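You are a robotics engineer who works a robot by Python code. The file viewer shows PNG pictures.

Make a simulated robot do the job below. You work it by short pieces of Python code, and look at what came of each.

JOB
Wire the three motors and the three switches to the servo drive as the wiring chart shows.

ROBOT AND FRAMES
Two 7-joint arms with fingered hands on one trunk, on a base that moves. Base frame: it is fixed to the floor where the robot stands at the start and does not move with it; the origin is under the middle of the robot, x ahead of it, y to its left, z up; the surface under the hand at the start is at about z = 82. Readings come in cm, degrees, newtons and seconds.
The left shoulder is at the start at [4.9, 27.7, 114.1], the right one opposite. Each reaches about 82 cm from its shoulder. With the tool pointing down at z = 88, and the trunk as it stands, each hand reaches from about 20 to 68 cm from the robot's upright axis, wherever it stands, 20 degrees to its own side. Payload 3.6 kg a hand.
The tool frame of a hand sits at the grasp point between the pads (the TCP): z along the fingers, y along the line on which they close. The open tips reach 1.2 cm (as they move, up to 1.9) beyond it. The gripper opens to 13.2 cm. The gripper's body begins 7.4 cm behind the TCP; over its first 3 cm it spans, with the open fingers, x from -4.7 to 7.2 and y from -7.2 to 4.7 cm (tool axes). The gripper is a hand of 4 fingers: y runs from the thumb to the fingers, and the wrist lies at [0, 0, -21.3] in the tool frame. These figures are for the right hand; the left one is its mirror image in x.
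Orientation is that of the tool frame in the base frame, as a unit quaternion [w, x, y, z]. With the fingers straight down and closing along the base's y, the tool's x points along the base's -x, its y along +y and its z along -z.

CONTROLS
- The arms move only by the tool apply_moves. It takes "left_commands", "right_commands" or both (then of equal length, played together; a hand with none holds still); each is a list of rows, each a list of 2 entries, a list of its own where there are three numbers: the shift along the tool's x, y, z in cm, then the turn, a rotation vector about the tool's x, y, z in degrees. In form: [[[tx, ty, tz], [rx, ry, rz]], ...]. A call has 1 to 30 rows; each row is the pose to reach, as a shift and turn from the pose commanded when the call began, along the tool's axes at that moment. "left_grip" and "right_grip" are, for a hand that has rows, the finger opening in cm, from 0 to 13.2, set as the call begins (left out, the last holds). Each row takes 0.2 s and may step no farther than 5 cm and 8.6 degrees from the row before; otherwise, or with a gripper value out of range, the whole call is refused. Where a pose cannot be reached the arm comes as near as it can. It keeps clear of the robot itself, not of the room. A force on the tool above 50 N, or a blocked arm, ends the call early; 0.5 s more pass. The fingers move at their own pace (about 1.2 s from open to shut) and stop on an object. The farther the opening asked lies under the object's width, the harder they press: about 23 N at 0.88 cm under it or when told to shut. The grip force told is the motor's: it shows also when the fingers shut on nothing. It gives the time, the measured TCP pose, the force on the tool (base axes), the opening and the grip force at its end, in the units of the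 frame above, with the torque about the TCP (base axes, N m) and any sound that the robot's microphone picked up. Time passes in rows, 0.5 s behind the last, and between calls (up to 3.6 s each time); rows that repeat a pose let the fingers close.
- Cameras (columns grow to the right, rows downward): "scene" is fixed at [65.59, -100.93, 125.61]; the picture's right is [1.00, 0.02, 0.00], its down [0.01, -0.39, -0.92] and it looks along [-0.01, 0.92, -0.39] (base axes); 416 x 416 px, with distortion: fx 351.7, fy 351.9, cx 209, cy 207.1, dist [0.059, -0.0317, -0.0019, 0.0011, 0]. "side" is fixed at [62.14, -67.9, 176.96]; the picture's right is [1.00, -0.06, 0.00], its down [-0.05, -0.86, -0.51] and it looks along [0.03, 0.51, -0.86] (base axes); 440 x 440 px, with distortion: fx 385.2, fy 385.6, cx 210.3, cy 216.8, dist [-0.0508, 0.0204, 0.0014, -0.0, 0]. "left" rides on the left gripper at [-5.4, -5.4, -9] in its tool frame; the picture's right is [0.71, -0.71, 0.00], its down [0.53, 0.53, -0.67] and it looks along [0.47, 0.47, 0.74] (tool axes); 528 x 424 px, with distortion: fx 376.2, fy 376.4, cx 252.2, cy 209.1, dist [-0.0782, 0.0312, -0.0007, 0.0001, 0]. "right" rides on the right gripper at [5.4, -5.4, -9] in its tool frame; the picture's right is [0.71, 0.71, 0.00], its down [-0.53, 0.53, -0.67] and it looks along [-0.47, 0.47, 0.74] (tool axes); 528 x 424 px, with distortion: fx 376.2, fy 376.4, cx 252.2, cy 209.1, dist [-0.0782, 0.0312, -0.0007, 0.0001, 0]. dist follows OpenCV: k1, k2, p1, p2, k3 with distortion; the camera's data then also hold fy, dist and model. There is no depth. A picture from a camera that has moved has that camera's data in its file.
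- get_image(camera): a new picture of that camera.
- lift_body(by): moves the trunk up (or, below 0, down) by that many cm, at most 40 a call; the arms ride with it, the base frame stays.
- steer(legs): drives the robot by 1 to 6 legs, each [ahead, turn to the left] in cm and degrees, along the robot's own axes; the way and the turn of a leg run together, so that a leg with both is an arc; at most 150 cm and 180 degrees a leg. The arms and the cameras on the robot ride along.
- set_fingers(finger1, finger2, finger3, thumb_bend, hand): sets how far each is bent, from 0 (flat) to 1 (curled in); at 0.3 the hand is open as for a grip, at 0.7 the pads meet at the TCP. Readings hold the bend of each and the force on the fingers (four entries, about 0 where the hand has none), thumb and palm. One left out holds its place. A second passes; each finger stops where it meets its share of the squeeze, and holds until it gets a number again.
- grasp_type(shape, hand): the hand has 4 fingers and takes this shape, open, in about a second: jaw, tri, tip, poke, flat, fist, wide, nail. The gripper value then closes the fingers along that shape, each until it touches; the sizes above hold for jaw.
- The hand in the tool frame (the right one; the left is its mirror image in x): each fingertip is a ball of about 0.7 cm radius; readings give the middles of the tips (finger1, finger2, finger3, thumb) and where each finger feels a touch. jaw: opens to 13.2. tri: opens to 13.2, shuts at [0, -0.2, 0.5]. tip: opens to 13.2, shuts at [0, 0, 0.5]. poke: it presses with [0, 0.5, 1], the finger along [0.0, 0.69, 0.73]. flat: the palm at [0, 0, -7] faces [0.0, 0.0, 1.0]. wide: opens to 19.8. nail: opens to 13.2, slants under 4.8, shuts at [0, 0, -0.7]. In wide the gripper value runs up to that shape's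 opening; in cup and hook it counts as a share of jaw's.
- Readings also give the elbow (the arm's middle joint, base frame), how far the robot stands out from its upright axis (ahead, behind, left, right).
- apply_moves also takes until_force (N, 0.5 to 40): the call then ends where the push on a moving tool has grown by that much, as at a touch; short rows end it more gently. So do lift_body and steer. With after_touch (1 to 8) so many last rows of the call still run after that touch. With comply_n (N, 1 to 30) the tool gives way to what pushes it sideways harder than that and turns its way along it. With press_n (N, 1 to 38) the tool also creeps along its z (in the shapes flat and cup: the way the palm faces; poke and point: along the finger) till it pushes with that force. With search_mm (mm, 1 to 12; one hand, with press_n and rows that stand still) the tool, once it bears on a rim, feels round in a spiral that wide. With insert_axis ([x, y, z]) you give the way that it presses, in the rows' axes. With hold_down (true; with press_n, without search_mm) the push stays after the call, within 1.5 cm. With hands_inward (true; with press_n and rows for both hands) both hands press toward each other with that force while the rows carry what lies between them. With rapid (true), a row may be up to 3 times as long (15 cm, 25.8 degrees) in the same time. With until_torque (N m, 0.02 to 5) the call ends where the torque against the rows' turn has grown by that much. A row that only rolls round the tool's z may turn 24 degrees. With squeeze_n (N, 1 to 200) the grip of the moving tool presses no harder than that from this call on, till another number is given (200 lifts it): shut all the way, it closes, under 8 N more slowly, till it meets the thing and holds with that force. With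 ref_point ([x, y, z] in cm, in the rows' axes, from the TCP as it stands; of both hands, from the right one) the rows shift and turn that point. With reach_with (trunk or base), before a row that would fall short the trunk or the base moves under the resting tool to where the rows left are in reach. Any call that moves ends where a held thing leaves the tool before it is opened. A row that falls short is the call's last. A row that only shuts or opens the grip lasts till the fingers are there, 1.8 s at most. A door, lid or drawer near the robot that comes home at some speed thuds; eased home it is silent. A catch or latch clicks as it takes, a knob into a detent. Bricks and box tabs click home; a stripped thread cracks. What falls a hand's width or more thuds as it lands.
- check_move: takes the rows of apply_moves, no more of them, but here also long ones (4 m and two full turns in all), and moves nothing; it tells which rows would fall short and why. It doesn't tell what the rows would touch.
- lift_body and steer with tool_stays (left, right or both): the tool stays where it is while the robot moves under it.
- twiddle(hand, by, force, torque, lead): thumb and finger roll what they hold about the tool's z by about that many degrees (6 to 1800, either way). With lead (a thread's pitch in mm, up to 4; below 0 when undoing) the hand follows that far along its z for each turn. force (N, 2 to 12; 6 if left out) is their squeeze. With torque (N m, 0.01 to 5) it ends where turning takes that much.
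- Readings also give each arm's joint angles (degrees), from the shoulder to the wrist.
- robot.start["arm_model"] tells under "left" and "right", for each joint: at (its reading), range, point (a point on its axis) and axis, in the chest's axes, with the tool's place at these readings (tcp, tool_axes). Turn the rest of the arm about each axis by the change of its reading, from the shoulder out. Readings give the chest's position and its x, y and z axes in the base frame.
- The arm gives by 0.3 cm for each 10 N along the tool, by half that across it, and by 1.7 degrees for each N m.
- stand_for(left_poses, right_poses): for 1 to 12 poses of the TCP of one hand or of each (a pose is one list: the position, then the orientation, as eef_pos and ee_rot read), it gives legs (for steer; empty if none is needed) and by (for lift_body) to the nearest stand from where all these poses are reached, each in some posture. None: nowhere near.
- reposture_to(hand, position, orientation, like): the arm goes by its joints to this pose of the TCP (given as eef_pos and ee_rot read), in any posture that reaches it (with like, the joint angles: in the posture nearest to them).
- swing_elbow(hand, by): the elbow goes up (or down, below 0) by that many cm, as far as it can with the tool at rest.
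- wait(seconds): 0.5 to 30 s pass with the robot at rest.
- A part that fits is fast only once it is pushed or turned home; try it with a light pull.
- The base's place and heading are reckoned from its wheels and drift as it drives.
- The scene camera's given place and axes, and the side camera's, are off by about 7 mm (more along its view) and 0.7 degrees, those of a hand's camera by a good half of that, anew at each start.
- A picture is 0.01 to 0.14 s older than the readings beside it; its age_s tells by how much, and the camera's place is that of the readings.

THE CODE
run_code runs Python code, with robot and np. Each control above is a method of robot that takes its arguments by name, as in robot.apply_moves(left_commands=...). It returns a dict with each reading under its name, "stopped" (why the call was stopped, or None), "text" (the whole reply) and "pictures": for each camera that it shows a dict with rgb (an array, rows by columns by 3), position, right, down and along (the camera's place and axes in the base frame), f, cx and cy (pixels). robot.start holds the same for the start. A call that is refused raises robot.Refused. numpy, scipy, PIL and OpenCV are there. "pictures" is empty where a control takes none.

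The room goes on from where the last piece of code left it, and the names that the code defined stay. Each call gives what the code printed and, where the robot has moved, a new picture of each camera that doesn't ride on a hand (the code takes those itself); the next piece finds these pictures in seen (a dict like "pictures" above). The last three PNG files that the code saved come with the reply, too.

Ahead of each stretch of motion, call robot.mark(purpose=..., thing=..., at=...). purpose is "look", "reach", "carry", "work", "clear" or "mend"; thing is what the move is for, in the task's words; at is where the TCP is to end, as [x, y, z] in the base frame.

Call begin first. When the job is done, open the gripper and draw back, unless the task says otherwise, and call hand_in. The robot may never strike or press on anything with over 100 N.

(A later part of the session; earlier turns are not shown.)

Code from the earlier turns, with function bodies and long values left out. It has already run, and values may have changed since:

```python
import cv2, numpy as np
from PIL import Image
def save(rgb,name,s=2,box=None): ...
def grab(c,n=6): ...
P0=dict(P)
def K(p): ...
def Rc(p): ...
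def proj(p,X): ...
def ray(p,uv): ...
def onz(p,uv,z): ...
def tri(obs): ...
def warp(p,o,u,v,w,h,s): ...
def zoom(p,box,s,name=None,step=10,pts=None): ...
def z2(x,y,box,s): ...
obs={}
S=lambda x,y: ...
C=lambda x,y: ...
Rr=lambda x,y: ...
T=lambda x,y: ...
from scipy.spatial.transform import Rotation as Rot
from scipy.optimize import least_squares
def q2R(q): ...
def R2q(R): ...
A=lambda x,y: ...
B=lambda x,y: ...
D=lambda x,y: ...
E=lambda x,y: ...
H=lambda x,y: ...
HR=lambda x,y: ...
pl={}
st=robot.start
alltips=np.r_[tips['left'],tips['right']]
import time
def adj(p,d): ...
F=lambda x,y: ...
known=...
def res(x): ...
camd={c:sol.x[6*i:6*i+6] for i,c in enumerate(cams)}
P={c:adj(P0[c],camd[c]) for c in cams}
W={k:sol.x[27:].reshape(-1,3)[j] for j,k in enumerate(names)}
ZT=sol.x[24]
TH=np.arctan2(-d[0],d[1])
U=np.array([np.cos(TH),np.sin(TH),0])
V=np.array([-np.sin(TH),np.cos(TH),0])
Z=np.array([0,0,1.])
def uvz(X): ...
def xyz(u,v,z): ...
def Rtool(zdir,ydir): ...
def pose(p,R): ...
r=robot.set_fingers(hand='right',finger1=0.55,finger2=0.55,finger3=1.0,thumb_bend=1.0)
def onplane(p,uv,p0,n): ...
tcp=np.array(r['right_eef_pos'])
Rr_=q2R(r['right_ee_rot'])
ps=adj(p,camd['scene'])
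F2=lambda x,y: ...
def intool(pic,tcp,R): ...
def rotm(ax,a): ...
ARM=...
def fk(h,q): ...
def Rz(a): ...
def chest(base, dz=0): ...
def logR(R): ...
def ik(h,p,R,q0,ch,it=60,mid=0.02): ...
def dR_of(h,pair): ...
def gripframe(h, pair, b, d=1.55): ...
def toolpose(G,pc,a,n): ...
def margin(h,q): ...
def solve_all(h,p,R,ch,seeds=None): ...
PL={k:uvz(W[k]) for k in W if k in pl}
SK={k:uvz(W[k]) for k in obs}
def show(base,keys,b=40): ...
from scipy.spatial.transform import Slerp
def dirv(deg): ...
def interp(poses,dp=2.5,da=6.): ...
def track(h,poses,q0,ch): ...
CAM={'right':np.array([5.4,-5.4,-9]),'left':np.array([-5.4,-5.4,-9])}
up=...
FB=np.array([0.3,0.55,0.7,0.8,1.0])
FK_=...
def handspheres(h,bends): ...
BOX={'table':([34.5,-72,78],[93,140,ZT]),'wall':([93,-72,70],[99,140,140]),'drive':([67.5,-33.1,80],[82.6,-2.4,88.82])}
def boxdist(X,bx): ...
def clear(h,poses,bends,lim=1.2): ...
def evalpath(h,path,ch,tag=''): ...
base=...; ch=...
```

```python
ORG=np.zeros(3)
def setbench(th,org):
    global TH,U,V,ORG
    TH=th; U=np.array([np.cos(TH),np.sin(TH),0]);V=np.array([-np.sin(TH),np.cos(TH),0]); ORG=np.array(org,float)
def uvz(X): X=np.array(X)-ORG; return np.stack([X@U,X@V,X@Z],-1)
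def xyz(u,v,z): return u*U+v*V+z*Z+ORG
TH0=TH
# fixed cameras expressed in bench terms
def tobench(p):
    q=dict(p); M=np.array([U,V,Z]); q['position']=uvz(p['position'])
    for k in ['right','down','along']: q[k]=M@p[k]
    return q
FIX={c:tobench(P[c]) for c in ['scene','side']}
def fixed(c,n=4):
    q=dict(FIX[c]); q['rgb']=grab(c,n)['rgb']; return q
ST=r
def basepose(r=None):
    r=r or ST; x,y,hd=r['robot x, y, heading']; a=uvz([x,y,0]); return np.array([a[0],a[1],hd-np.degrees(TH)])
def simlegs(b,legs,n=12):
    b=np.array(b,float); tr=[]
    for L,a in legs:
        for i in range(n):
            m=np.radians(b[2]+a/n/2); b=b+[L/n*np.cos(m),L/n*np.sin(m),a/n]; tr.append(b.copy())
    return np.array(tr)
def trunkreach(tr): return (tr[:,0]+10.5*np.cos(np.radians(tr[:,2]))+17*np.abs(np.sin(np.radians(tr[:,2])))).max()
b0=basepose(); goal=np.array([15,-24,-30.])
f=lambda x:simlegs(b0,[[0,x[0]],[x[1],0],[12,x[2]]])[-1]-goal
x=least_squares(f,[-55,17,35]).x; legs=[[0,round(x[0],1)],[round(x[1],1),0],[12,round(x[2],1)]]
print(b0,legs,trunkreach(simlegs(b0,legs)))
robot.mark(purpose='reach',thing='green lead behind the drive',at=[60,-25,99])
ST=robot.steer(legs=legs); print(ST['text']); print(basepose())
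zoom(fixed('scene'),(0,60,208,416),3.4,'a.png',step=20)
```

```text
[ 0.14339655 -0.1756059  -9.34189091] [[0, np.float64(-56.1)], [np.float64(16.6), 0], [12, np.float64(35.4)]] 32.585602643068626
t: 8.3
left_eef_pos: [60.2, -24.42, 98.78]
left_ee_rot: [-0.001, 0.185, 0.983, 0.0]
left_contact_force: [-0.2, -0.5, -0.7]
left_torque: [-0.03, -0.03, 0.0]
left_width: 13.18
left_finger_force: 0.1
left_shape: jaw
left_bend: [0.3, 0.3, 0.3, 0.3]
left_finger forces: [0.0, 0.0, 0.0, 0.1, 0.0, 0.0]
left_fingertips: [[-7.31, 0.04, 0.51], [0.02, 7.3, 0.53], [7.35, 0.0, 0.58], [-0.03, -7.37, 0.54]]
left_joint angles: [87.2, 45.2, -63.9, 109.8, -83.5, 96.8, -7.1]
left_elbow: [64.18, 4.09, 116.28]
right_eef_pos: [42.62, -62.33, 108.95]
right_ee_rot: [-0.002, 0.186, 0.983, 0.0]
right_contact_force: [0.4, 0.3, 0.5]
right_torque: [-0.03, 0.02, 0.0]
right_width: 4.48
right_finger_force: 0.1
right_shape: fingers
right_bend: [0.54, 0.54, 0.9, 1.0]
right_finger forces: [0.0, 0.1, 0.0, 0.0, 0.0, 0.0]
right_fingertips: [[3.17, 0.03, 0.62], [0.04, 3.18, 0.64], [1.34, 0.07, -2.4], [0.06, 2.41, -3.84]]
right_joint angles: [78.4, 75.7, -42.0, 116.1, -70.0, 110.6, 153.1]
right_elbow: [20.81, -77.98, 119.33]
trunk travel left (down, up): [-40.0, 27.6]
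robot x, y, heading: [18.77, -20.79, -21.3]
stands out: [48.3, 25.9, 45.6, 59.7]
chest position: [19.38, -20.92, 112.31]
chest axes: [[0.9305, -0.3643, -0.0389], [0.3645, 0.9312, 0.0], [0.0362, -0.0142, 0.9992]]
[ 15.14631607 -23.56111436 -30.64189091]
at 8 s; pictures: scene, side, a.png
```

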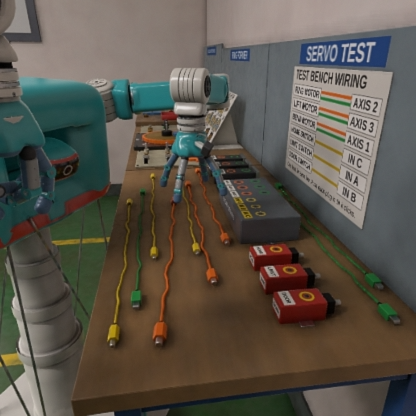

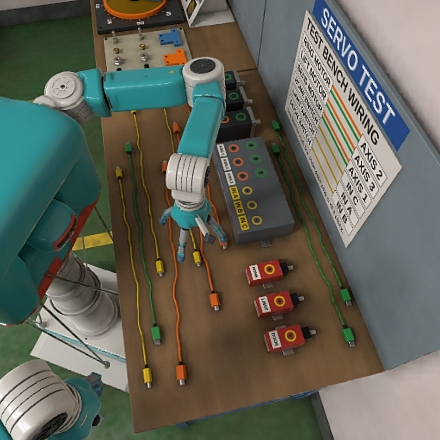

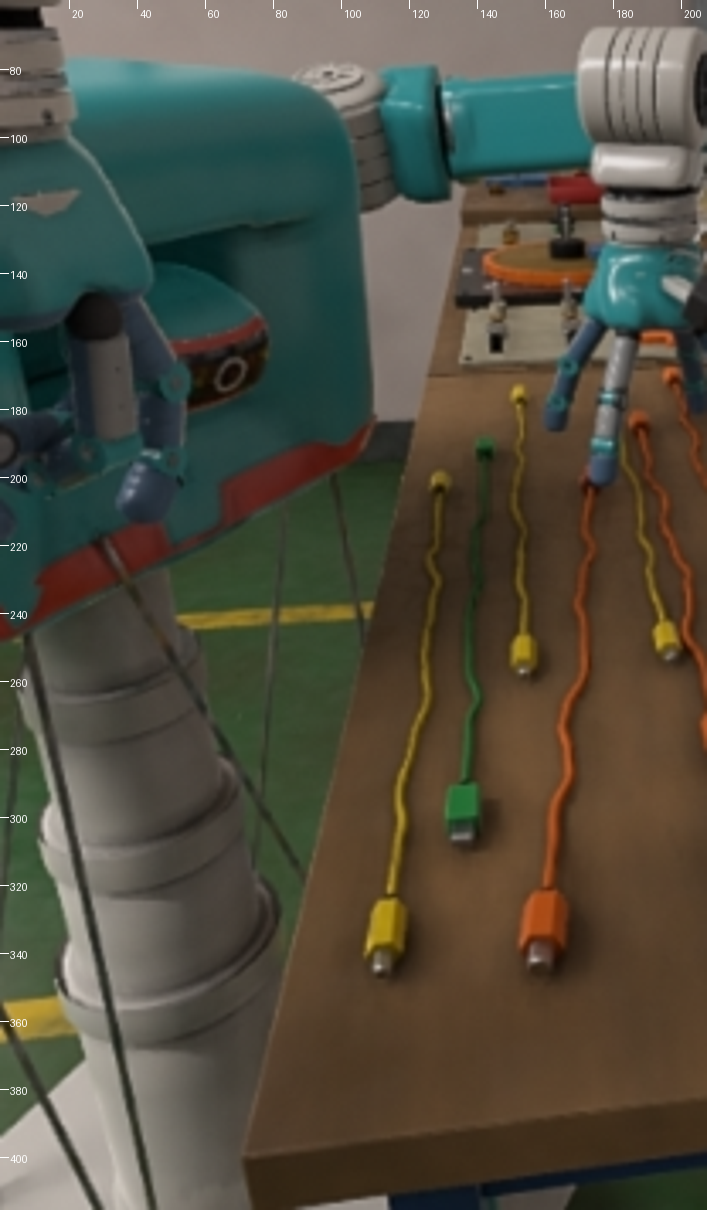

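```python
def upd(r):
    global ST
    ST=r; return r
def cur(h): return np.array(ST[h+'_eef_pos']),q2R(ST[h+'_ee_rot'])
def chnow(): return np.array(ST['chest position']),np.array(ST['chest axes']).T
def brief(h,r=None):
    r=r or ST
    print('t',r['t'],'stopped:',r['stopped'],'| tcp',uvz(r[h+'_eef_pos']).round(2),'F',uvz(np.array(r[h+'_contact_force'])+ORG).round(1),'mean',(uvz(np.array(r[h+'_mean force'])+ORG).round(1) if h+'_mean force' in r else None),'T',r[h+'_torque'],'q',np.round(r[h+'_joint angles']),'\n   bend',r[h+'_bend'],'ff',r[h+'_finger forces'],'tips',r[h+'_fingertips'])
    keys=set(k for k in r if k not in('text','pictures'))
    for l in r['text'].split('\n'):
        k=l.split(':')[0]
        if not(k in robot.start or k.endswith('mean force')): print('   >>',l)
def smoothpath(poses,blend=True,vp=3.5,va=6.5,ease=True):
    # dense path through the poses, corners rounded, timed with ease in and out
    dense=[poses[0]]+interp(poses,.25,.6)
    Pp=np.array([d[0] for d in dense]); Q=Rot.from_matrix(np.array([d[1] for d in dense])).as_quat()
    for i in range(1,len(Q)):
        if Q[i]@Q[i-1]<0: Q[i]*=-1
    if blend and len(poses)>2 and len(dense)>8:
        k=min(int(blend) if blend is not True else 10,len(dense)//3)
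        for arr in (Pp,Q):
            ext=np.r_[2*arr[0]-arr[k:0:-1],arr,2*arr[-1]-arr[-2:-k-2:-1]]
            ker=np.ones(2*k+1)/(2*k+1)
            for j in range(arr.shape[1]): arr[:,j]=np.convolve(ext[:,j],ker,'valid')
    Rs=Rot.from_quat(Q); da=np.degrees((Rs[:-1].inv()*Rs[1:]).magnitude()); dp=np.linalg.norm(np.diff(Pp,axis=0),axis=1)
    s=np.r_[0,np.cumsum(np.maximum(np.maximum(dp/vp,da/va),1e-6))]
    return Pp,Rs,s
def sample(sp,n):
    Pp,Rs,s=sp; t=np.arange(1,n+1)/n; e=min(.5,2.0/n)
    f=np.where(t<e,t*t/(2*e),np.where(t>1-e,1-e-(1-t)**2/(2*e),t-e/2))/(1-e)
    ss=np.clip(f*s[-1],0,s[-1]); Ri=Slerp(s,Rs)(ss).as_matrix()
    return [(np.array([np.interp(x,s,Pp[:,j]) for j in range(3)]),Ri[i]) for i,x in enumerate(ss)]
def torows(start,poses):
    p0,R0=start
    return [[[float(round(x,3)) for x in R0.T@(p_-p0)],[float(round(x,3)) for x in np.degrees(logR(R0.T@R_))]] for p_,R_ in poses]
def plan(wp,vp=3.5,va=6.5,blend=True):
    sps={h:smoothpath([cur(h)]+list(w),blend,vp,va) for h,w in wp.items()}
    n=max(2,int(np.ceil(max(sp[2][-1] for sp in sps.values())))+2)
    return {h:sample(sp,n) for h,sp in sps.items()}
def run(pl_,hold=0,**kw):
    n=len(next(iter(pl_.values()))); parts=int(np.ceil((n+hold)/30)); size=int(np.ceil(n/parts)); start={h:cur(h) for h in pl_}
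    for i in range(0,n,size):
        last=i+size>=n
        args={h+'_commands':torows(start[h],ps_[i:i+size]+([ps_[-1]]*hold if last else [])) for h,ps_ in pl_.items()}
        r=upd(robot.apply_moves(**args,**kw))
        if r['stopped']: print('STOPPED',r['stopped']); break
        start={h:ps_[min(i+size,n)-1] for h,ps_ in pl_.items()}
    return r
def move(h,wp,vp=3.5,va=6.5,blend=True,hold=0,**kw): return run(plan({h:wp},vp,va,blend),hold,**kw)
def check(pl_):
    args={}
    for h,ps_ in pl_.items():
        k=int(np.ceil(len(ps_)/30)); args[h+'_commands']=torows(cur(h),ps_[::-1][::k][::-1])
    print(robot.check_move(**args)['text'].split('fingertips')[0])
def simq(h,ps_):
    lg=track(h,ps_,ST[h+'_joint angles'],chnow()); Q=np.array([l[0] for l in lg]); E=uvz(np.array([l[2][3] for l in lg]))
    print(h,'rows',len(ps_),'end q',Q[-1].round(0),'err %.2f'%max(l[1] for l in lg),'margin %.0f'%min(margin(h,q) for q in Q),'elbow min z %.0f'%E[:,2].min(),'end',E[-1].round(0))
HP=[]   # hand camera pictures
def hp(h,n=3):
    p_=grab(h,n); p_['hand']=h; HP.append(p_); return p_
def tcp_of(p_):
    h=p_['hand']; sx=1 if h=='right' else -1; Rt=CAMR[h]
    R=Rc(p_).T@Rt; uu,_,vv=np.linalg.svd(R); R=uu@vv
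    return p_['position']-R@CAM[h],R
def camrot(h):
    sx=1 if h=='right' else -1; al=-CAM[h]+[0,0,0]; c=np.array([-sx*.4717,.4717,.745]); c/=np.linalg.norm(c)
    rt=np.array([1,sx,0.])/np.sqrt(2); return np.array([rt,np.cross(c,rt),c])
for h in ['left','right']: print(h,(Rc(P0[h])@q2R(st[h+'_ee_rot'])).round(4),camrot(h).round(4))
p1=hp('left'); zoom(p1,(0,0,528,424),2,'a.png',step=50,pts=proj(p1,[xyz(*PL[k]) for k in ['Y2R','Y3R','O2R','G1R','O1R','Y1R']]))
G=gripframe('left','12',47); pick=toolpose(G,xyz(87.85,-3.9,ZT+.75),dirv(88),Z)
pre=(pick[0]+16*Z-5*U-3*V,pick[1]); ch=chnow()
q1,e,pts=ik('left',*pre,[85,55,-92,55,73,-103,-8],ch); print(q1.round(0),e,uvz(pts[3]).round(0))
q0=np.array(ST['left_joint angles'])
for t in np.linspace(0,1,11):
    p_,R_,pts,_=fk('left',q0+(q1-q0)*t); p_=ch[1]@p_+ch[0]; R_=ch[1]@R_
    print(round(t,1),uvz(p_).round(0),'z',uvz(R_[:,2]+ORG).round(2),'cam',uvz(p_+R_@CAM['left']).round(0),clear('left',[(p_,R_)],[.59,.59,.9,1],4))
```

```text
left [[ 0.7065 -0.7078 -0.0009]
 [ 0.5264  0.5263 -0.6677]
 [ 0.473   0.4712  0.7445]] [[ 0.7071 -0.7071  0.    ]
 [ 0.5268  0.5268 -0.6671]
 [ 0.4717  0.4717  0.745 ]]
right [[ 0.7071  0.7071  0.0009]
 [-0.5259  0.5267 -0.6679]
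 [-0.4727  0.4717  0.7444]] [[ 0.7071  0.7071  0.    ]
 [-0.5268  0.5268 -0.6671]
 [-0.4717  0.4717  0.745 ]]
[ 102.   60. -112.   70.   92. -106.    6.] 0.011556682503655328 [ 63.  -0. 123.]
0.0 [ 55. -34.  99.] z [-0.  0. -1.] cam [ 57. -41. 108.] {}
0.1 [ 50. -38. 100.] z [-0.37 -0.17 -0.91] cam [ 56. -43. 108.] {}
0.2 [ 48. -43. 103.] z [-0.58 -0.43 -0.69] cam [ 58. -46. 109.] {}
0.3 [ 52. -49. 108.] z [-0.55 -0.71 -0.43] cam [ 63. -47. 111.] {}
0.4 [ 60. -53. 111.] z [-0.28 -0.93 -0.23] cam [ 70. -46. 111.] {}
0.5 [ 72. -53. 112.] z [ 0.15 -0.97 -0.17] cam [ 77. -42. 109.] {}
0.6 [ 84. -47. 110.] z [ 0.57 -0.78 -0.25] cam [ 82. -36. 107.] {}
0.7 [ 92. -37. 106.] z [ 0.81 -0.39 -0.43] cam [ 85. -28. 104.] {('f2tip', 'wall'): 0.74, ('f1tip', 'wall'): 0.84, ('f3', 'wall'): 1.5, ('f2', 'wall'): 1.52, ('f1', 'wall'): 1.64, ('th', 'wall'): 2.01, ('f3tip', 'wall'): 2.52, ('thtip', 'wall'): 3.91}
0.8 [ 94. -25. 102.] z [ 0.78  0.07 -0.62] cam [ 83. -20. 103.] {('f2tip', 'wall'): -2.47, ('f2', 'wall'): -2.07, ('f3', 'wall'): -1.09, ('f1tip', 'wall'): -0.65, ('th', 'wall'): 0.17, ('f1', 'wall'): 0.26, ('thtip', 'wall'): 0.7, ('f3tip', 'wall'): 0.72, ('palm', 'wall'): 2.2}
0.9 [ 90. -14. 100.] z [ 0.48  0.47 -0.74] cam [ 79. -15. 104.] {('f2', 'wall'): 0.35, ('f2tip', 'wall'): 0.5, ('f3', 'wall'): 1.52, ('palm', 'wall'): 2.56, ('thtip', 'wall'): 2.58, ('th', 'wall'): 2.68, ('f1tip', 'wall'): 3.59}
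1.0 [ 83.  -6. 100.] z [ 0.02  0.68 -0.73] cam [ 75. -12. 107.] {}
at 8 s; pictures: a.png
```

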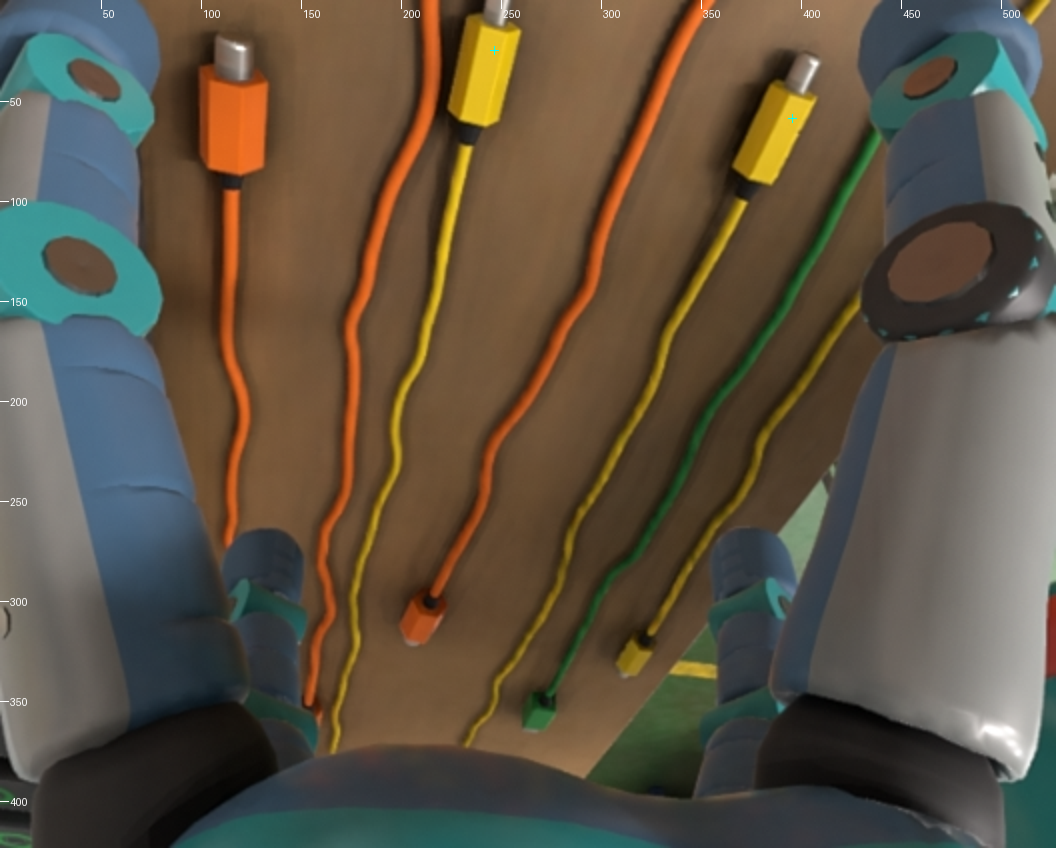

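```python
CAMR={h:camrot(h) for h in ARM}
mid=(xyz(66,-10,103),pick[1])
q1,e,pts=ik('left',*mid,[85,55,-100,85,73,-103,-8],ch,mid=0.004); print(q1.round(0),e,uvz(pts[3]).round(0))
for t in np.linspace(0,1,11):
    p_,R_,pts,_=fk('left',q0+(q1-q0)*t); p_=ch[1]@p_+ch[0]; R_=ch[1]@R_
    print(round(t,1),uvz(p_).round(0),'cam',uvz(p_+R_@CAM['left']).round(0),clear('left',[(p_,R_)],[.59,.59,.9,1],4))
robot.mark(purpose='reach',thing='plug of the green lead behind the drive',at=list(map(float,pick[0])))
upd(robot.set_fingers(hand='left',finger1=0.59,finger2=0.59,finger3=1.0,thumb_bend=1.0)); brief('left')
upd(robot.reposture_to(hand='left',position=list(map(float,mid[0])),orientation=list(map(float,R2q(mid[1]))),like=list(map(float,q1)))); brief('left')
p2=hp('left'); zoom(p2,(0,0,528,424),2,'a.png',step=50,pts=proj(p2,[xyz(*SK[k]) for k in SK]))
```

```text
[ 116.   65. -113.  109.  109. -109.   39.] 1.7307302024539505e-05 [ 61.   2. 129.]
0.0 [ 55. -34.  99.] cam [ 57. -41. 108.] {}
0.1 [ 48. -37. 100.] cam [ 54. -43. 109.] {}
0.2 [ 43. -41. 105.] cam [ 53. -44. 110.] {}
0.3 [ 43. -46. 110.] cam [ 55. -45. 111.] {}
0.4 [ 48. -50. 114.] cam [ 58. -44. 111.] {}
0.5 [ 57. -52. 114.] cam [ 62. -42. 110.] {}
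0.6 [ 67. -49. 111.] cam [ 66. -38. 107.] {}
0.7 [ 74. -42. 106.] cam [ 67. -32. 105.] {}
0.8 [ 76. -31. 101.] cam [ 65. -26. 104.] {}
0.9 [ 72. -19. 100.] cam [ 62. -20. 106.] {}
1.0 [ 66. -10. 103.] cam [ 58. -16. 110.] {}
t 10.3 stopped: None | tcp [ 55.33 -33.87  98.99] F [-0.7  0.  -0.6] mean [-0.1 -0.1 -0.1] T [0.01, 0.03, 0.01] q [ 87.  45. -64. 110. -83.  97.  -7.] 
   bend [0.59, 0.59, 0.77, 1.0] ff [0.0, 0.1, 0.1, 0.0, 0.0, 0.0] tips [[-2.49, -0.01, 0.54], [-0.01, 2.5, 0.62], [-0.17, 0.04, -0.41], [-0.07, 2.32, -3.28]]
t 15.4 stopped: None | tcp [ 65.94  -9.92 103.09] F [-0.4 -0.2 -0.6] mean None T [0.0, 0.0, 0.02] q [ 121.   63. -120.  109.  111. -105.   38.] 
   bend [0.59, 0.59, 0.9, 1.0] ff [0.0, 0.0, 0.0, 0.1, 0.0, 0.0] tips [[-2.49, -0.01, 0.54], [-0.01, 2.5, 0.62], [-1.37, -0.02, -2.27], [-0.04, 2.58, -3.79]]
at 15 s; pictures: scene, side, a.png
```

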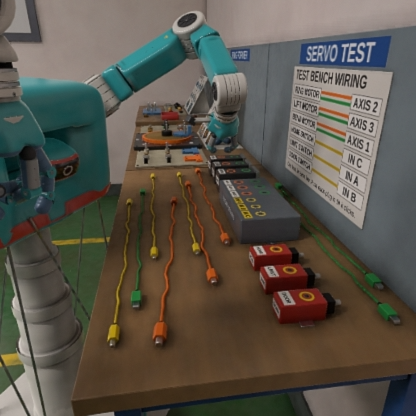

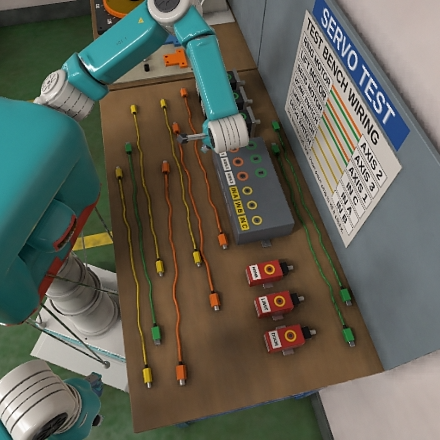

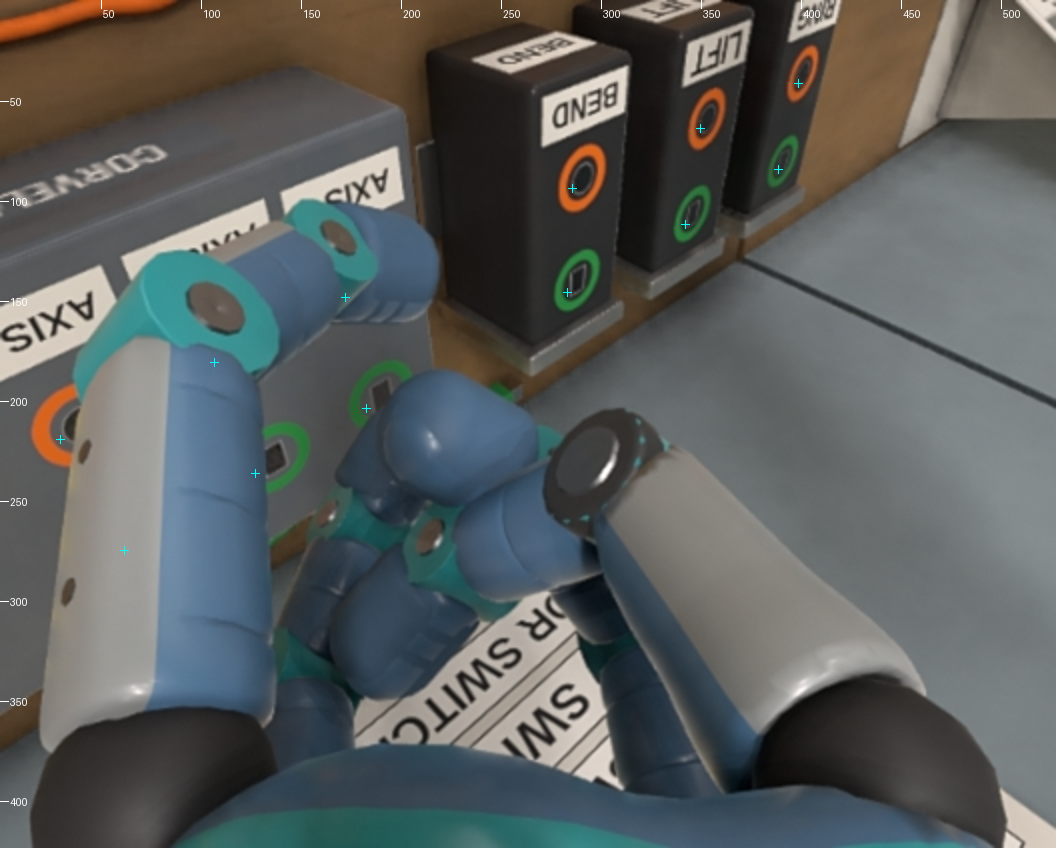

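```python
from scipy import ndimage as ndi
def colorness(rgb,kind):
    f=rgb.astype(np.float32); r_,g,b=f[...,0],f[...,1],f[...,2]; s=r_+g+b+30
    if kind=='g': return np.clip((g-np.maximum(r_,b))/s*6,0,1.5)
    if kind=='o': return np.clip((r_-np.maximum(1.45*g,b))/s*6,0,1.5)
    return np.clip((np.minimum(r_*1.0,g*1.15)-1.9*b-np.maximum(0,r_-1.45*g)*2)/s*5,0,1.5)
def kindof(k): return k[-1] if k[-1] in 'og' else 'y'
CAL={h:np.zeros(6) for h in ARM}
def calib(p_,cal=None):
    # picture with the calibrated camera mount
    h=p_['hand']; d=CAL[h] if cal is None else cal; R=Rc(p_).T@CAMR[h]
    return adj(p_,np.r_[R@d[:3],R@d[3:]])
RING={'o':(.95,1.45),'g':(.95,1.45),'y':(.85,1.3)}
def findring(p_,k,search=1.5,s=40,show=False):
    kind=kindof(k); c=xyz(*SK[k]); half=search+2.0
    uv=proj(p_,c)[0]
    if (c-p_['position'])@p_['along']<3 or not(-10<uv[0]<p_['rgb'].shape[1]+10 and -10<uv[1]<p_['rgb'].shape[0]+10): return None
    o=c+half*U+half*V; im=warp(p_,o,-V,-U,2*half,2*half,s); m=colorness(im,kind)
    ri,ro=RING[kind]; yy,xx=np.mgrid[-int(1.9*s):int(1.9*s)+1,-int(1.9*s):int(1.9*s)+1]; rr=np.hypot(xx,yy)/s
    t=((rr>ri)&(rr<ro)).astype(np.float32); t=t-0.8*((rr<1.9)&(t==0))
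    sc=cv2.matchTemplate(np.clip(m,0,.6),t.astype(np.float32),cv2.TM_CCORR); j,i=np.unravel_index(sc.argmax(),sc.shape); cx,cy=i+int(1.9*s),j+int(1.9*s)
    ms=ndi.gaussian_filter(m,1.0); ang=np.radians(np.arange(0,360,5)); rad=np.arange(.55,1.95,.025)
    for it in range(2):
        prof=ndi.map_coordinates(ms,[cy+np.outer(np.sin(ang),rad)*s,cx+np.outer(np.cos(ang),rad)*s],order=1)
        pk=np.percentile(prof.max(1),70); pts=[]
        if pk<.15: return None
        for a,pr in zip(ang,prof):
            if pr.max()<.6*pk: continue
            th=pr.max()/2; im_=pr.argmax(); lo=im_; hi=im_
            while lo>0 and pr[lo]>th: lo-=1
            while hi<len(pr)-1 and pr[hi]>th: hi+=1
            if pr[lo]>th or pr[hi]>th: continue
            r0=rad[lo]+.025*(th-pr[lo])/(pr[lo+1]-pr[lo]); r1=rad[hi]-.025*(th-pr[hi])/(pr[hi-1]-pr[hi])
            pts.append((a,r0,r1))
        if len(pts)<18: return None
        pts=np.array(pts); w=pts[:,2]-pts[:,1]; pts=pts[np.abs(w-np.median(w))<.2]; rm=(pts[:,1]+pts[:,2])/2
        X=np.c_[cx/s+rm*np.cos(pts[:,0]),cy/s+rm*np.sin(pts[:,0])]
        fr=lambda x:np.r_[np.hypot(X[:,0]-x[0],X[:,1]-x[1])-x[2],(x[2]-(ri+ro)/2)*.7]
        so=least_squares(fr,[cx/s,cy/s,(ri+ro)/2],loss='soft_l1',f_scale=.02); cx,cy=so.x[0]*s,so.x[1]*s
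    X=o-V*so.x[0]-U*so.x[1]
    return dict(k=k,X=X,uv=proj(p_,X)[0],n=len(pts),r=so.x[2],w=np.median(pts[:,2]-pts[:,1]),rms=np.sqrt(np.mean(so.fun**2)),im=im,c=(cx,cy))
def rings(p_,keys=None,search=1.5,name=None):
    pc=calib(p_); out=[]
    for k in keys or SK:
        d=findring(pc,k,search)
        if d: out.append(d); print(k,(uvz(d['X'])-SK[k]).round(2)[:2],'n',d['n'],'r %.2f w %.2f rms %.3f'%(d['r'],d['w'],d['rms']))
    if name and out:
        ims=[]
        for d in out:
            im=d['im'].copy(); cv2.circle(im,(int(d['c'][0]*16),int(d['c'][1]*16)),int(d['r']*40*16),(255,255,255),1,cv2.LINE_AA,4); cv2.putText(im,d['k'],(2,14),0,.5,(255,255,255)); ims.append(im)
        while len(ims)%5: ims.append(0*ims[0])
        Image.fromarray(np.concatenate([np.concatenate(ims[i:i+5],1) for i in range(0,len(ims),5)],0)).save(name)
    return out
o2=rings(p2,name='a.png')
pre=(pick[0]+14*Z-3.5*U-1.5*V,pick[1]); pl_=plan({'left':[pre]}); simq('left',pl_['left']); check(pl_); print(clear('left',pl_['left'],[.59,.59,.9,1],4))
```

```text
RINGo [-0.43  0.33] n 57 r 1.22 w 0.77 rms 0.040
RINGg [-0.44  0.28] n 43 r 1.29 w 0.89 rms 0.022
LIFTo [-0.32  0.53] n 72 r 1.23 w 0.79 rms 0.027
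LIFTg [-0.41  0.53] n 66 r 1.31 w 0.92 rms 0.018
BENDo [-0.24  0.67] n 72 r 1.23 w 0.72 rms 0.014
BENDg [-0.34  0.68] n 72 r 1.32 w 0.81 rms 0.014
A1g [-0.21  0.8 ] n 44 r 1.34 w 0.48 rms 0.015
A2g [-0.16  0.85] n 42 r 1.33 w 0.48 rms 0.015
A3o [-0.06  0.83] n 29 r 1.27 w 0.40 rms 0.013
left rows 8 end q [ 101.   59. -114.   66.   91. -102.    3.] err 0.00 margin 9 elbow min z 122 end [ 64.  -0. 122.]
every row is in reach
left 
{}
at 15 s; pictures: scene, side, a.png
```

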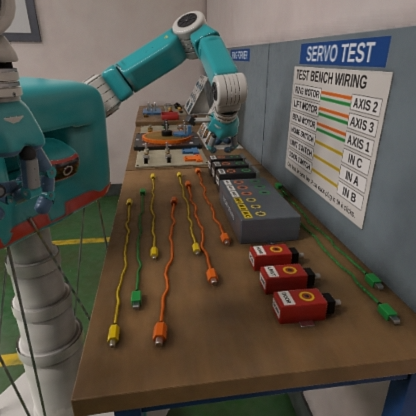

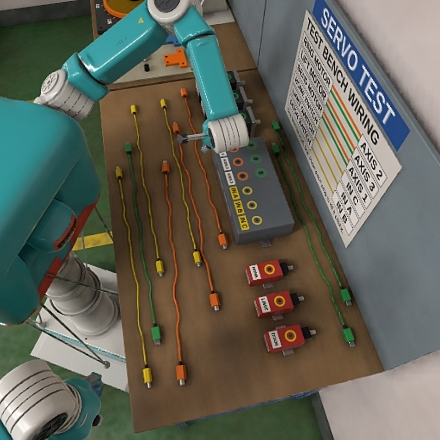

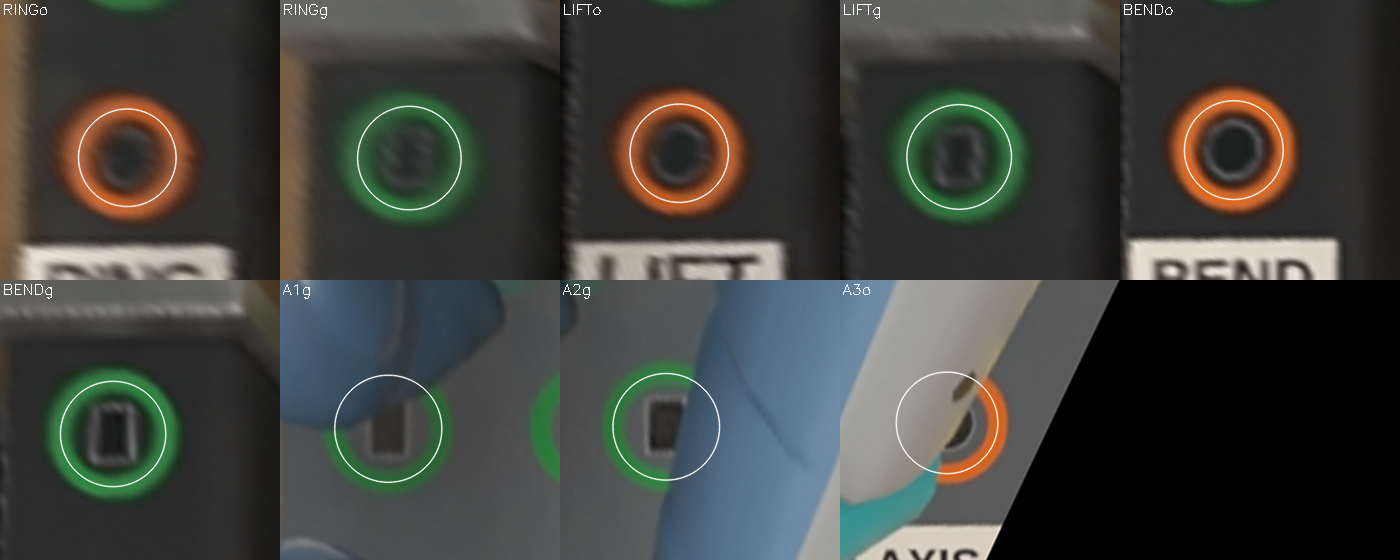

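```python
run(pl_); brief('left')
p3=hp('left'); o3=rings(p3); zoom(p3,(0,0,528,424),2,'a.png',step=50,pts=proj(p3,[xyz(*PL[k]) for k in ['G2L','G3L']]))
```

```text
t 17.5 stopped: None | tcp [84.35 -4.7  98.37] F [-0.1  0.  -0.4] mean None T [0.0, 0.03, -0.04] q [ 104.   57. -122.   66.   97.  -99.    2.] 
   bend [0.59, 0.59, 0.9, 1.0] ff [0.0, 0.1, 0.1, 0.1, 0.0, 0.1] tips [[-2.49, -0.01, 0.54], [-0.01, 2.5, 0.62], [-1.46, -0.07, -2.32], [-0.03, 2.55, -3.77]]
   >> left joints allow a turn about the tool's z of: [170.0, -170.0]
at 18 s; pictures: scene, side, a.png
```

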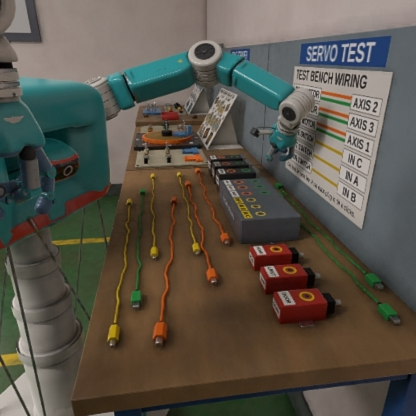

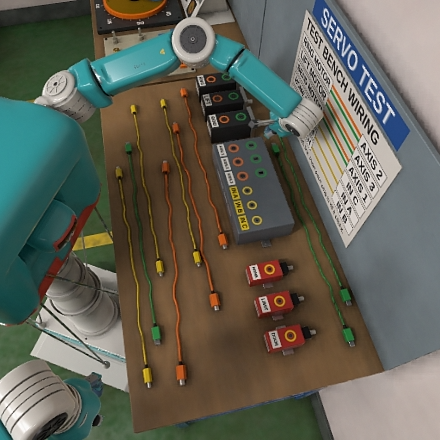

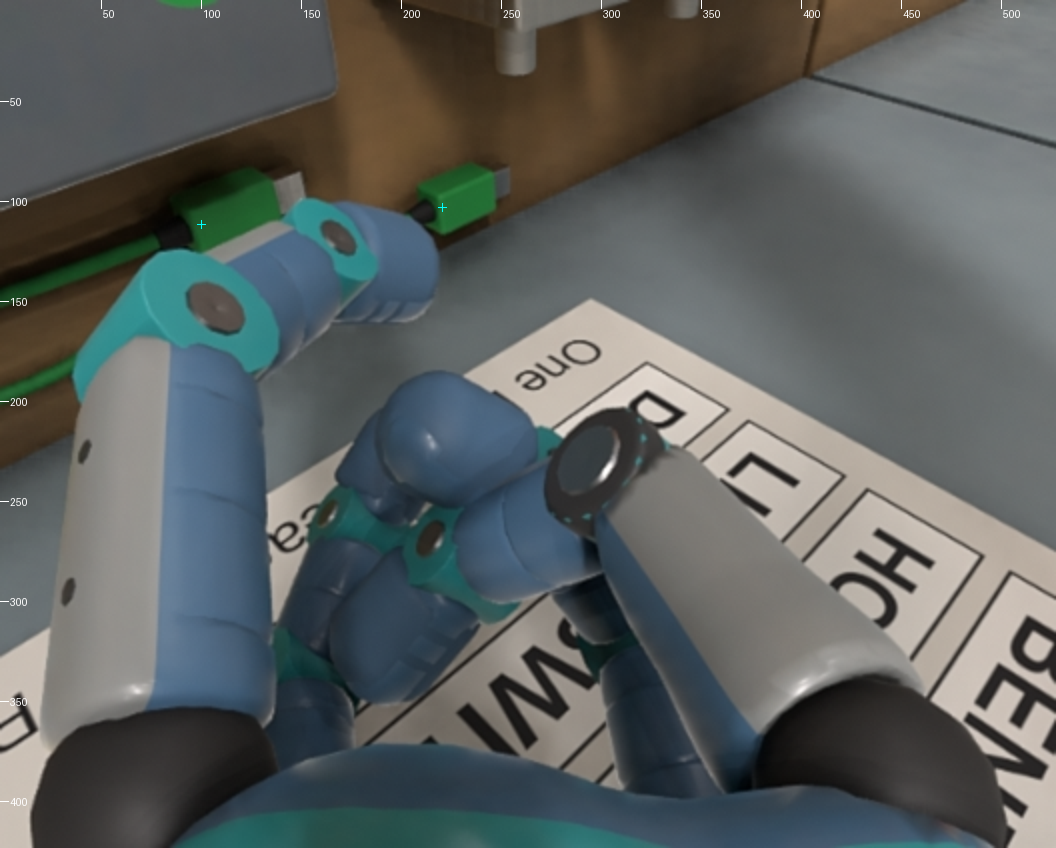

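```python
zoom(p3,(60,20,280,140),6,'a.png')
zoom(p1,(90,0,420,110),4,'b.png')
zoom(p1,(140,285,340,375),6,'c.png')
```

```text
at 18 s; pictures: a.png, b.png, c.png
```

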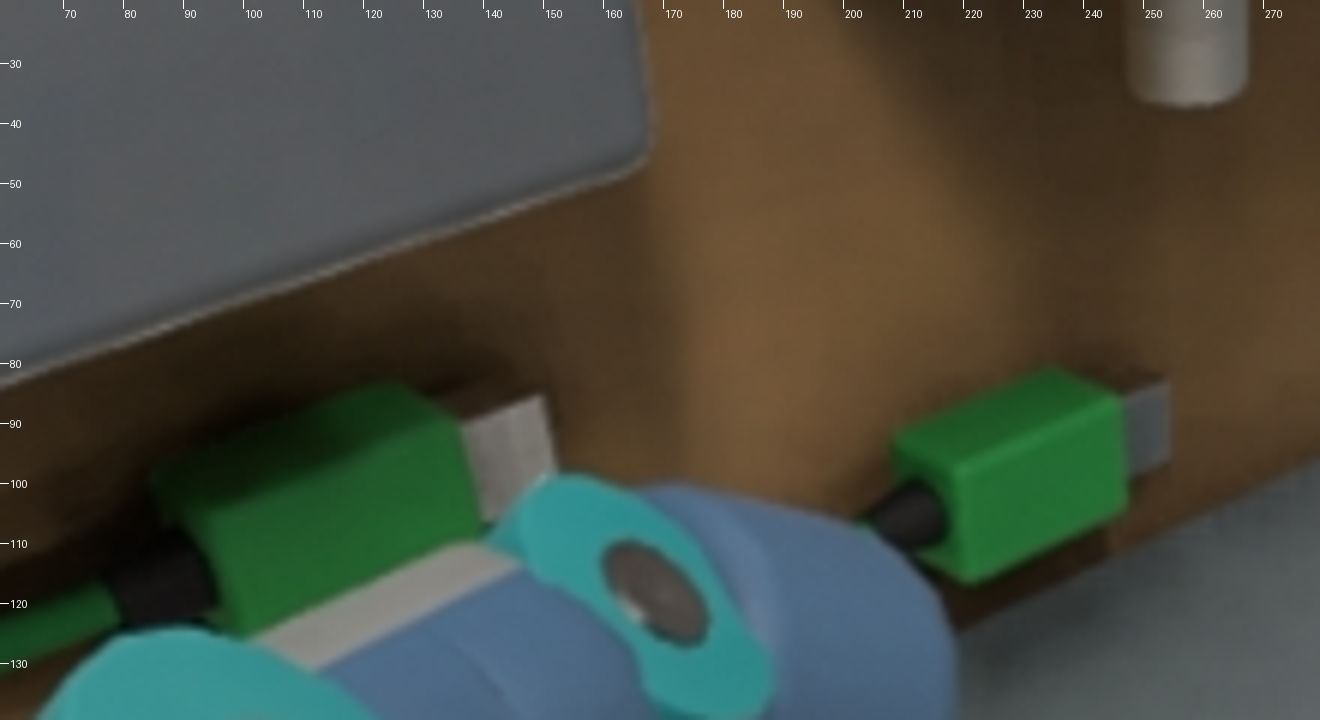

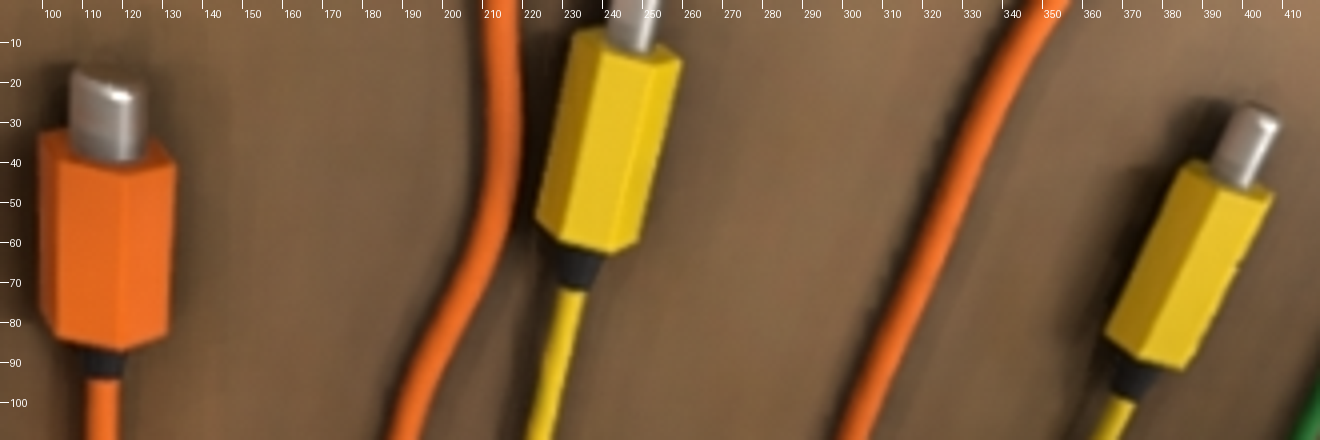

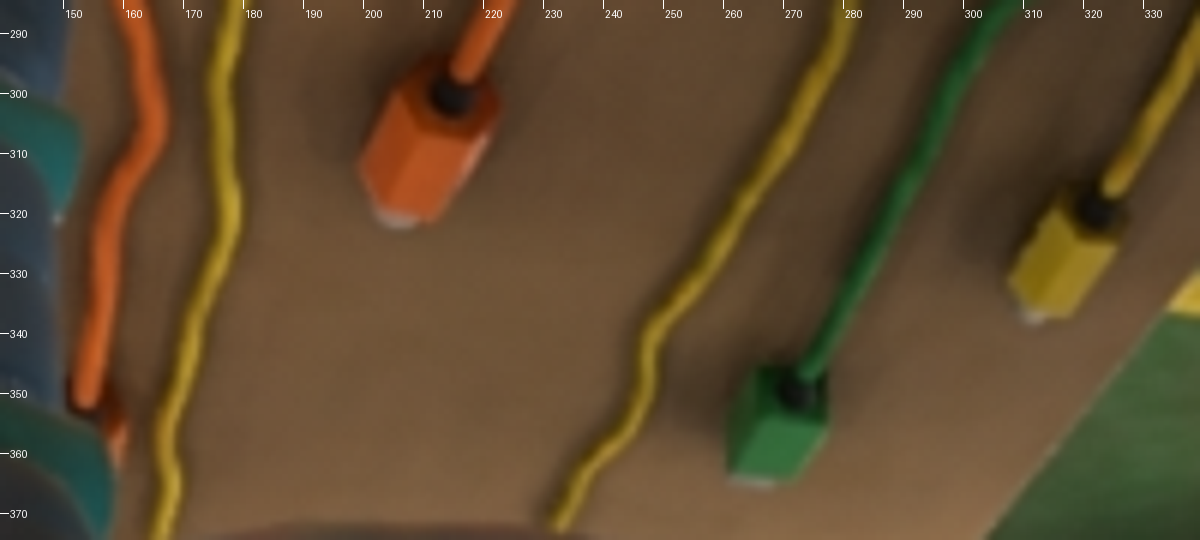

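```python
STANDS=[np.zeros(3),np.zeros(3)]   # dtheta(deg), dx, dy of the bench in the reading frame
CURS=1
def usestand(i):
    global CURS
    CURS=i; s=STANDS[i]; piv=np.array([70,-10,0.]); Rr0=Rz(s[0]); setbench(TH0+np.radians(s[0]),piv-Rr0@piv+[s[1],s[2],0])
def benchcam(p_,s,cal):
    q=calib(p_,cal); piv=np.array([70,-10,0.]); org=piv-Rz(s[0])@piv+[s[1],s[2],0]; M=Rz(np.degrees(TH0)+s[0]).T
    q['position']=M@(q['position']-org)
    for k in ['right','down','along']: q[k]=M@q[k]
    return q
for h in ARM: P0[h]['hand']=h; P0[h]['stand']=0
for p_ in HP: p_['stand']=1
def hp(h,n=3):
    p_=grab(h,n); p_['hand']=h; p_['stand']=CURS; HP.append(p_); return p_
OBS=[]
LM={k:uvz(W[k]) for k in W}; LM['G2L']=PL['G2L'].copy()
for k,o in {**obs,**pl}.items():
    for c,uv in o.items(): OBS.append((c if c in FIX else P0[c],k,np.array(uv),.25 if k in obs else .5))
def addrings(p_,out,minn=40):
    for d in out:
        if d['n']>=minn and d['rms']<.05: OBS.append((p_,d['k'],d['uv'],.3 if d['n']>60 else .5))
addrings(p2,o2,28)
B4=lambda x,y:z2(x,y,(90,0),4); C6=lambda x,y:z2(x,y,(140,285),6); A6=lambda x,y:z2(x,y,(60,20),6)
for k,uv in [('O3R',B4(106,236)),('Y3R',B4(608,137)),('Y2R',B4(1189,264)),('O1L',C6(430,138)),('G1L',C6(778,424)),('Y1L',C6(1068,250))]: OBS.append((p1,k,np.array(uv),.8))
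OBS+=[(p3,'G3L',np.array(A6(1010,476)),.7),(p3,'G2L',np.array(A6(316,510)),1.5)]
LM['chartBL']=np.array([92.9,6.6,89.5]); OBS+=[('side','chartBL',np.array(T(854,326)),.5),('scene','chartBL',np.array(T(855,500)),.5),(p3,'chartBL',np.array(z2(591,298,(0,0),2)),.5)]
LM['joint']=np.array([93,35.2,82.1]); OBS+=[('side','joint',np.array(T(773,208)),.7),(p3,'joint',np.array(z2(808,77,(0,0),2)),.8),(p2,'joint',np.array(z2(743,260,(0,0),2)),.8)]
LM['driveBL']=np.array([82.6,-2.5,88.8]); OBS+=[('side','driveBL',np.array(S(457,490)),.7),(p3,'driveBL',np.array(A6(660,165)),1.)]
PH={'Y':.75,'O':.9,'G':.63}
FIXD={c:camd[c].copy() for c in FIX}
ZS=[ZT,88.82,85.8]; EXTRA=[]
def fixcam(c,d):
    q=adj(P0[c],d); M=Rz(np.degrees(TH0)).T; q['position']=M@q['position']
    for k in ['right','down','along']: q[k]=M@q[k]
    return q
tipsB=alltips@Rz(np.degrees(TH0))
def BA(verbose=True):
    global ZT
    nm=list(LM); ix={k:i for i,k in enumerate(nm)}; ns=len(STANDS)-1
    groups={}
    for p_,k,uv,sg in OBS: groups.setdefault(p_ if isinstance(p_,str) else id(p_),[p_,[],[],[]]); g=groups[p_ if isinstance(p_,str) else id(p_)]; g[1].append(ix[k]); g[2].append(uv); g[3].append(sg)
    def unpack(x): return {'scene':x[0:6],'side':x[6:12]},{'left':x[12:18],'right':x[18:24]},x[24:27],[np.zeros(3)]+list(x[27:27+3*ns].reshape(-1,3)),x[27+3*ns:].reshape(-1,3)
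    def f(x,rep=False):
        fd,cal,zs,sts,X=unpack(x); r=[]
        for c in fd: r+=[fd[c][:3]/.5,fd[c][3:]/.45]
        for h in cal: r+=[cal[h][:3]/.27,cal[h][3:]/.25]
        for s in sts[1:]: r+=[s/[2,3,3]]
        fc={c:fixcam(c,fd[c]) for c in fd}
        for p_,ii,uvs,sg in groups.values():
            cam=fc[p_] if isinstance(p_,str) else benchcam(p_,sts[p_['stand']],cal[p_['hand']])
            e=proj(cam,X[ii])-np.array(uvs); sg=np.array(sg)[:,None]
            if not isinstance(p_,str):   # allow for a small pose error common to the picture
                m=e.mean(0); r+=[((e-m)/sg).ravel(),m/np.hypot(1.0,sg.mean()/np.sqrt(len(e)))]
            else: r.append((e/sg).ravel())
            if rep and not isinstance(p_,str): print(p_['hand'],p_['stand'],'mean',e.mean(0).round(1),'rms',np.sqrt(((e-e.mean(0))**2).mean()).round(2),len(e))
        for c,i,uv in known: r.append(proj(fc[c],tipsB[i])[0]-uv)
        for k in nm:
            z=X[ix[k],2]
            if k in pl: r.append([(z-zs[0]-PH[k[0]])/.05])
            elif k in('HOME','LIMIT','DOOR'): r.append([(z-zs[2])/.03])
            elif k in SK: r.append([(z-zs[1])/.03])
            elif k=='joint': r.append([(z-zs[0])/.1])
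            elif k=='driveBL': r.append([(z-zs[1])/.15])
        for fn in EXTRA: r.append(fn(fd,cal,zs,sts))
        return np.concatenate(r)
    x0=np.r_[FIXD['scene'],FIXD['side'],CAL['left'],CAL['right'],ZS,np.ravel(STANDS[1:]),np.ravel([LM[k] for k in nm])]
    so=least_squares(f,x0,loss='soft_l1',f_scale=2.,max_nfev=25); fd,cal,zs,sts,X=unpack(so.x)
    sd=np.sqrt(np.diag(np.linalg.pinv(so.jac.T@so.jac)))
    for c in fd: FIXD[c]=fd[c]; FIX[c]=fixcam(c,fd[c])
    for h in cal: CAL[h]=cal[h]
    ZS[:]=zs; ZT=zs[0]; STANDS[:]=sts
    for k in nm:
        LM[k]=X[ix[k]]
        if k in SK: SK[k]=LM[k]
        if k in PL: PL[k]=LM[k]
    usestand(CURS)
    if verbose:
        f(so.x,verbose==True); print('cost',so.cost.round(1),'calL',CAL['left'].round(2),'+-',sd[12:18].round(2),'\ncalR',CAL['right'].round(2),'+-',sd[18:24].round(2),'\nz',zs.round(2),sd[24:27].round(2),'stand',STANDS[CURS].round(2))
t0=time.time(); BA(); print(time.time()-t0)
for k in ['G2L','G3L','chartBL','joint','driveBL','A1g','A2g','A3g']: print(k,LM[k].round(2))
```

```text
right 0 mean [ 0.5 -0.1] rms 0.11 16
left 0 mean [-0.5 -0. ] rms 0.0 1
left 1 mean [-0.4  0.2] rms 0.22 10
left 1 mean [0.9 1.1] rms 0.35 6
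left 1 mean [-0.1 -0.3] rms 0.19 5
cost 32.3 calL [-0.15 -0.11 -0.21 -0.14  0.3  -0.02] +- [0.09 0.1  0.15 0.16 0.15 0.2 ] 
calR [-0.86  0.19  0.21 -0.15  0.07 -0.21] +- [0.17 0.15 0.17 0.12 0.16 0.17] 
z [82.12 88.84 85.83] [0.14 0.14 0.16] stand [0.21 0.   0.69]
4.908200025558472
G2L [87.6  -3.48 82.75]
G3L [90.71  6.   82.75]
chartBL [92.85  6.9  89.41]
joint [93.22 35.82 82.13]
driveBL [82.83 -2.16 88.83]
A1g [78.58 -5.06 88.84]
A2g [ 78.56 -10.24  88.84]
A3g [ 78.58 -15.45  88.84]
at 18 s; pictures: none, as the robot has not moved
```

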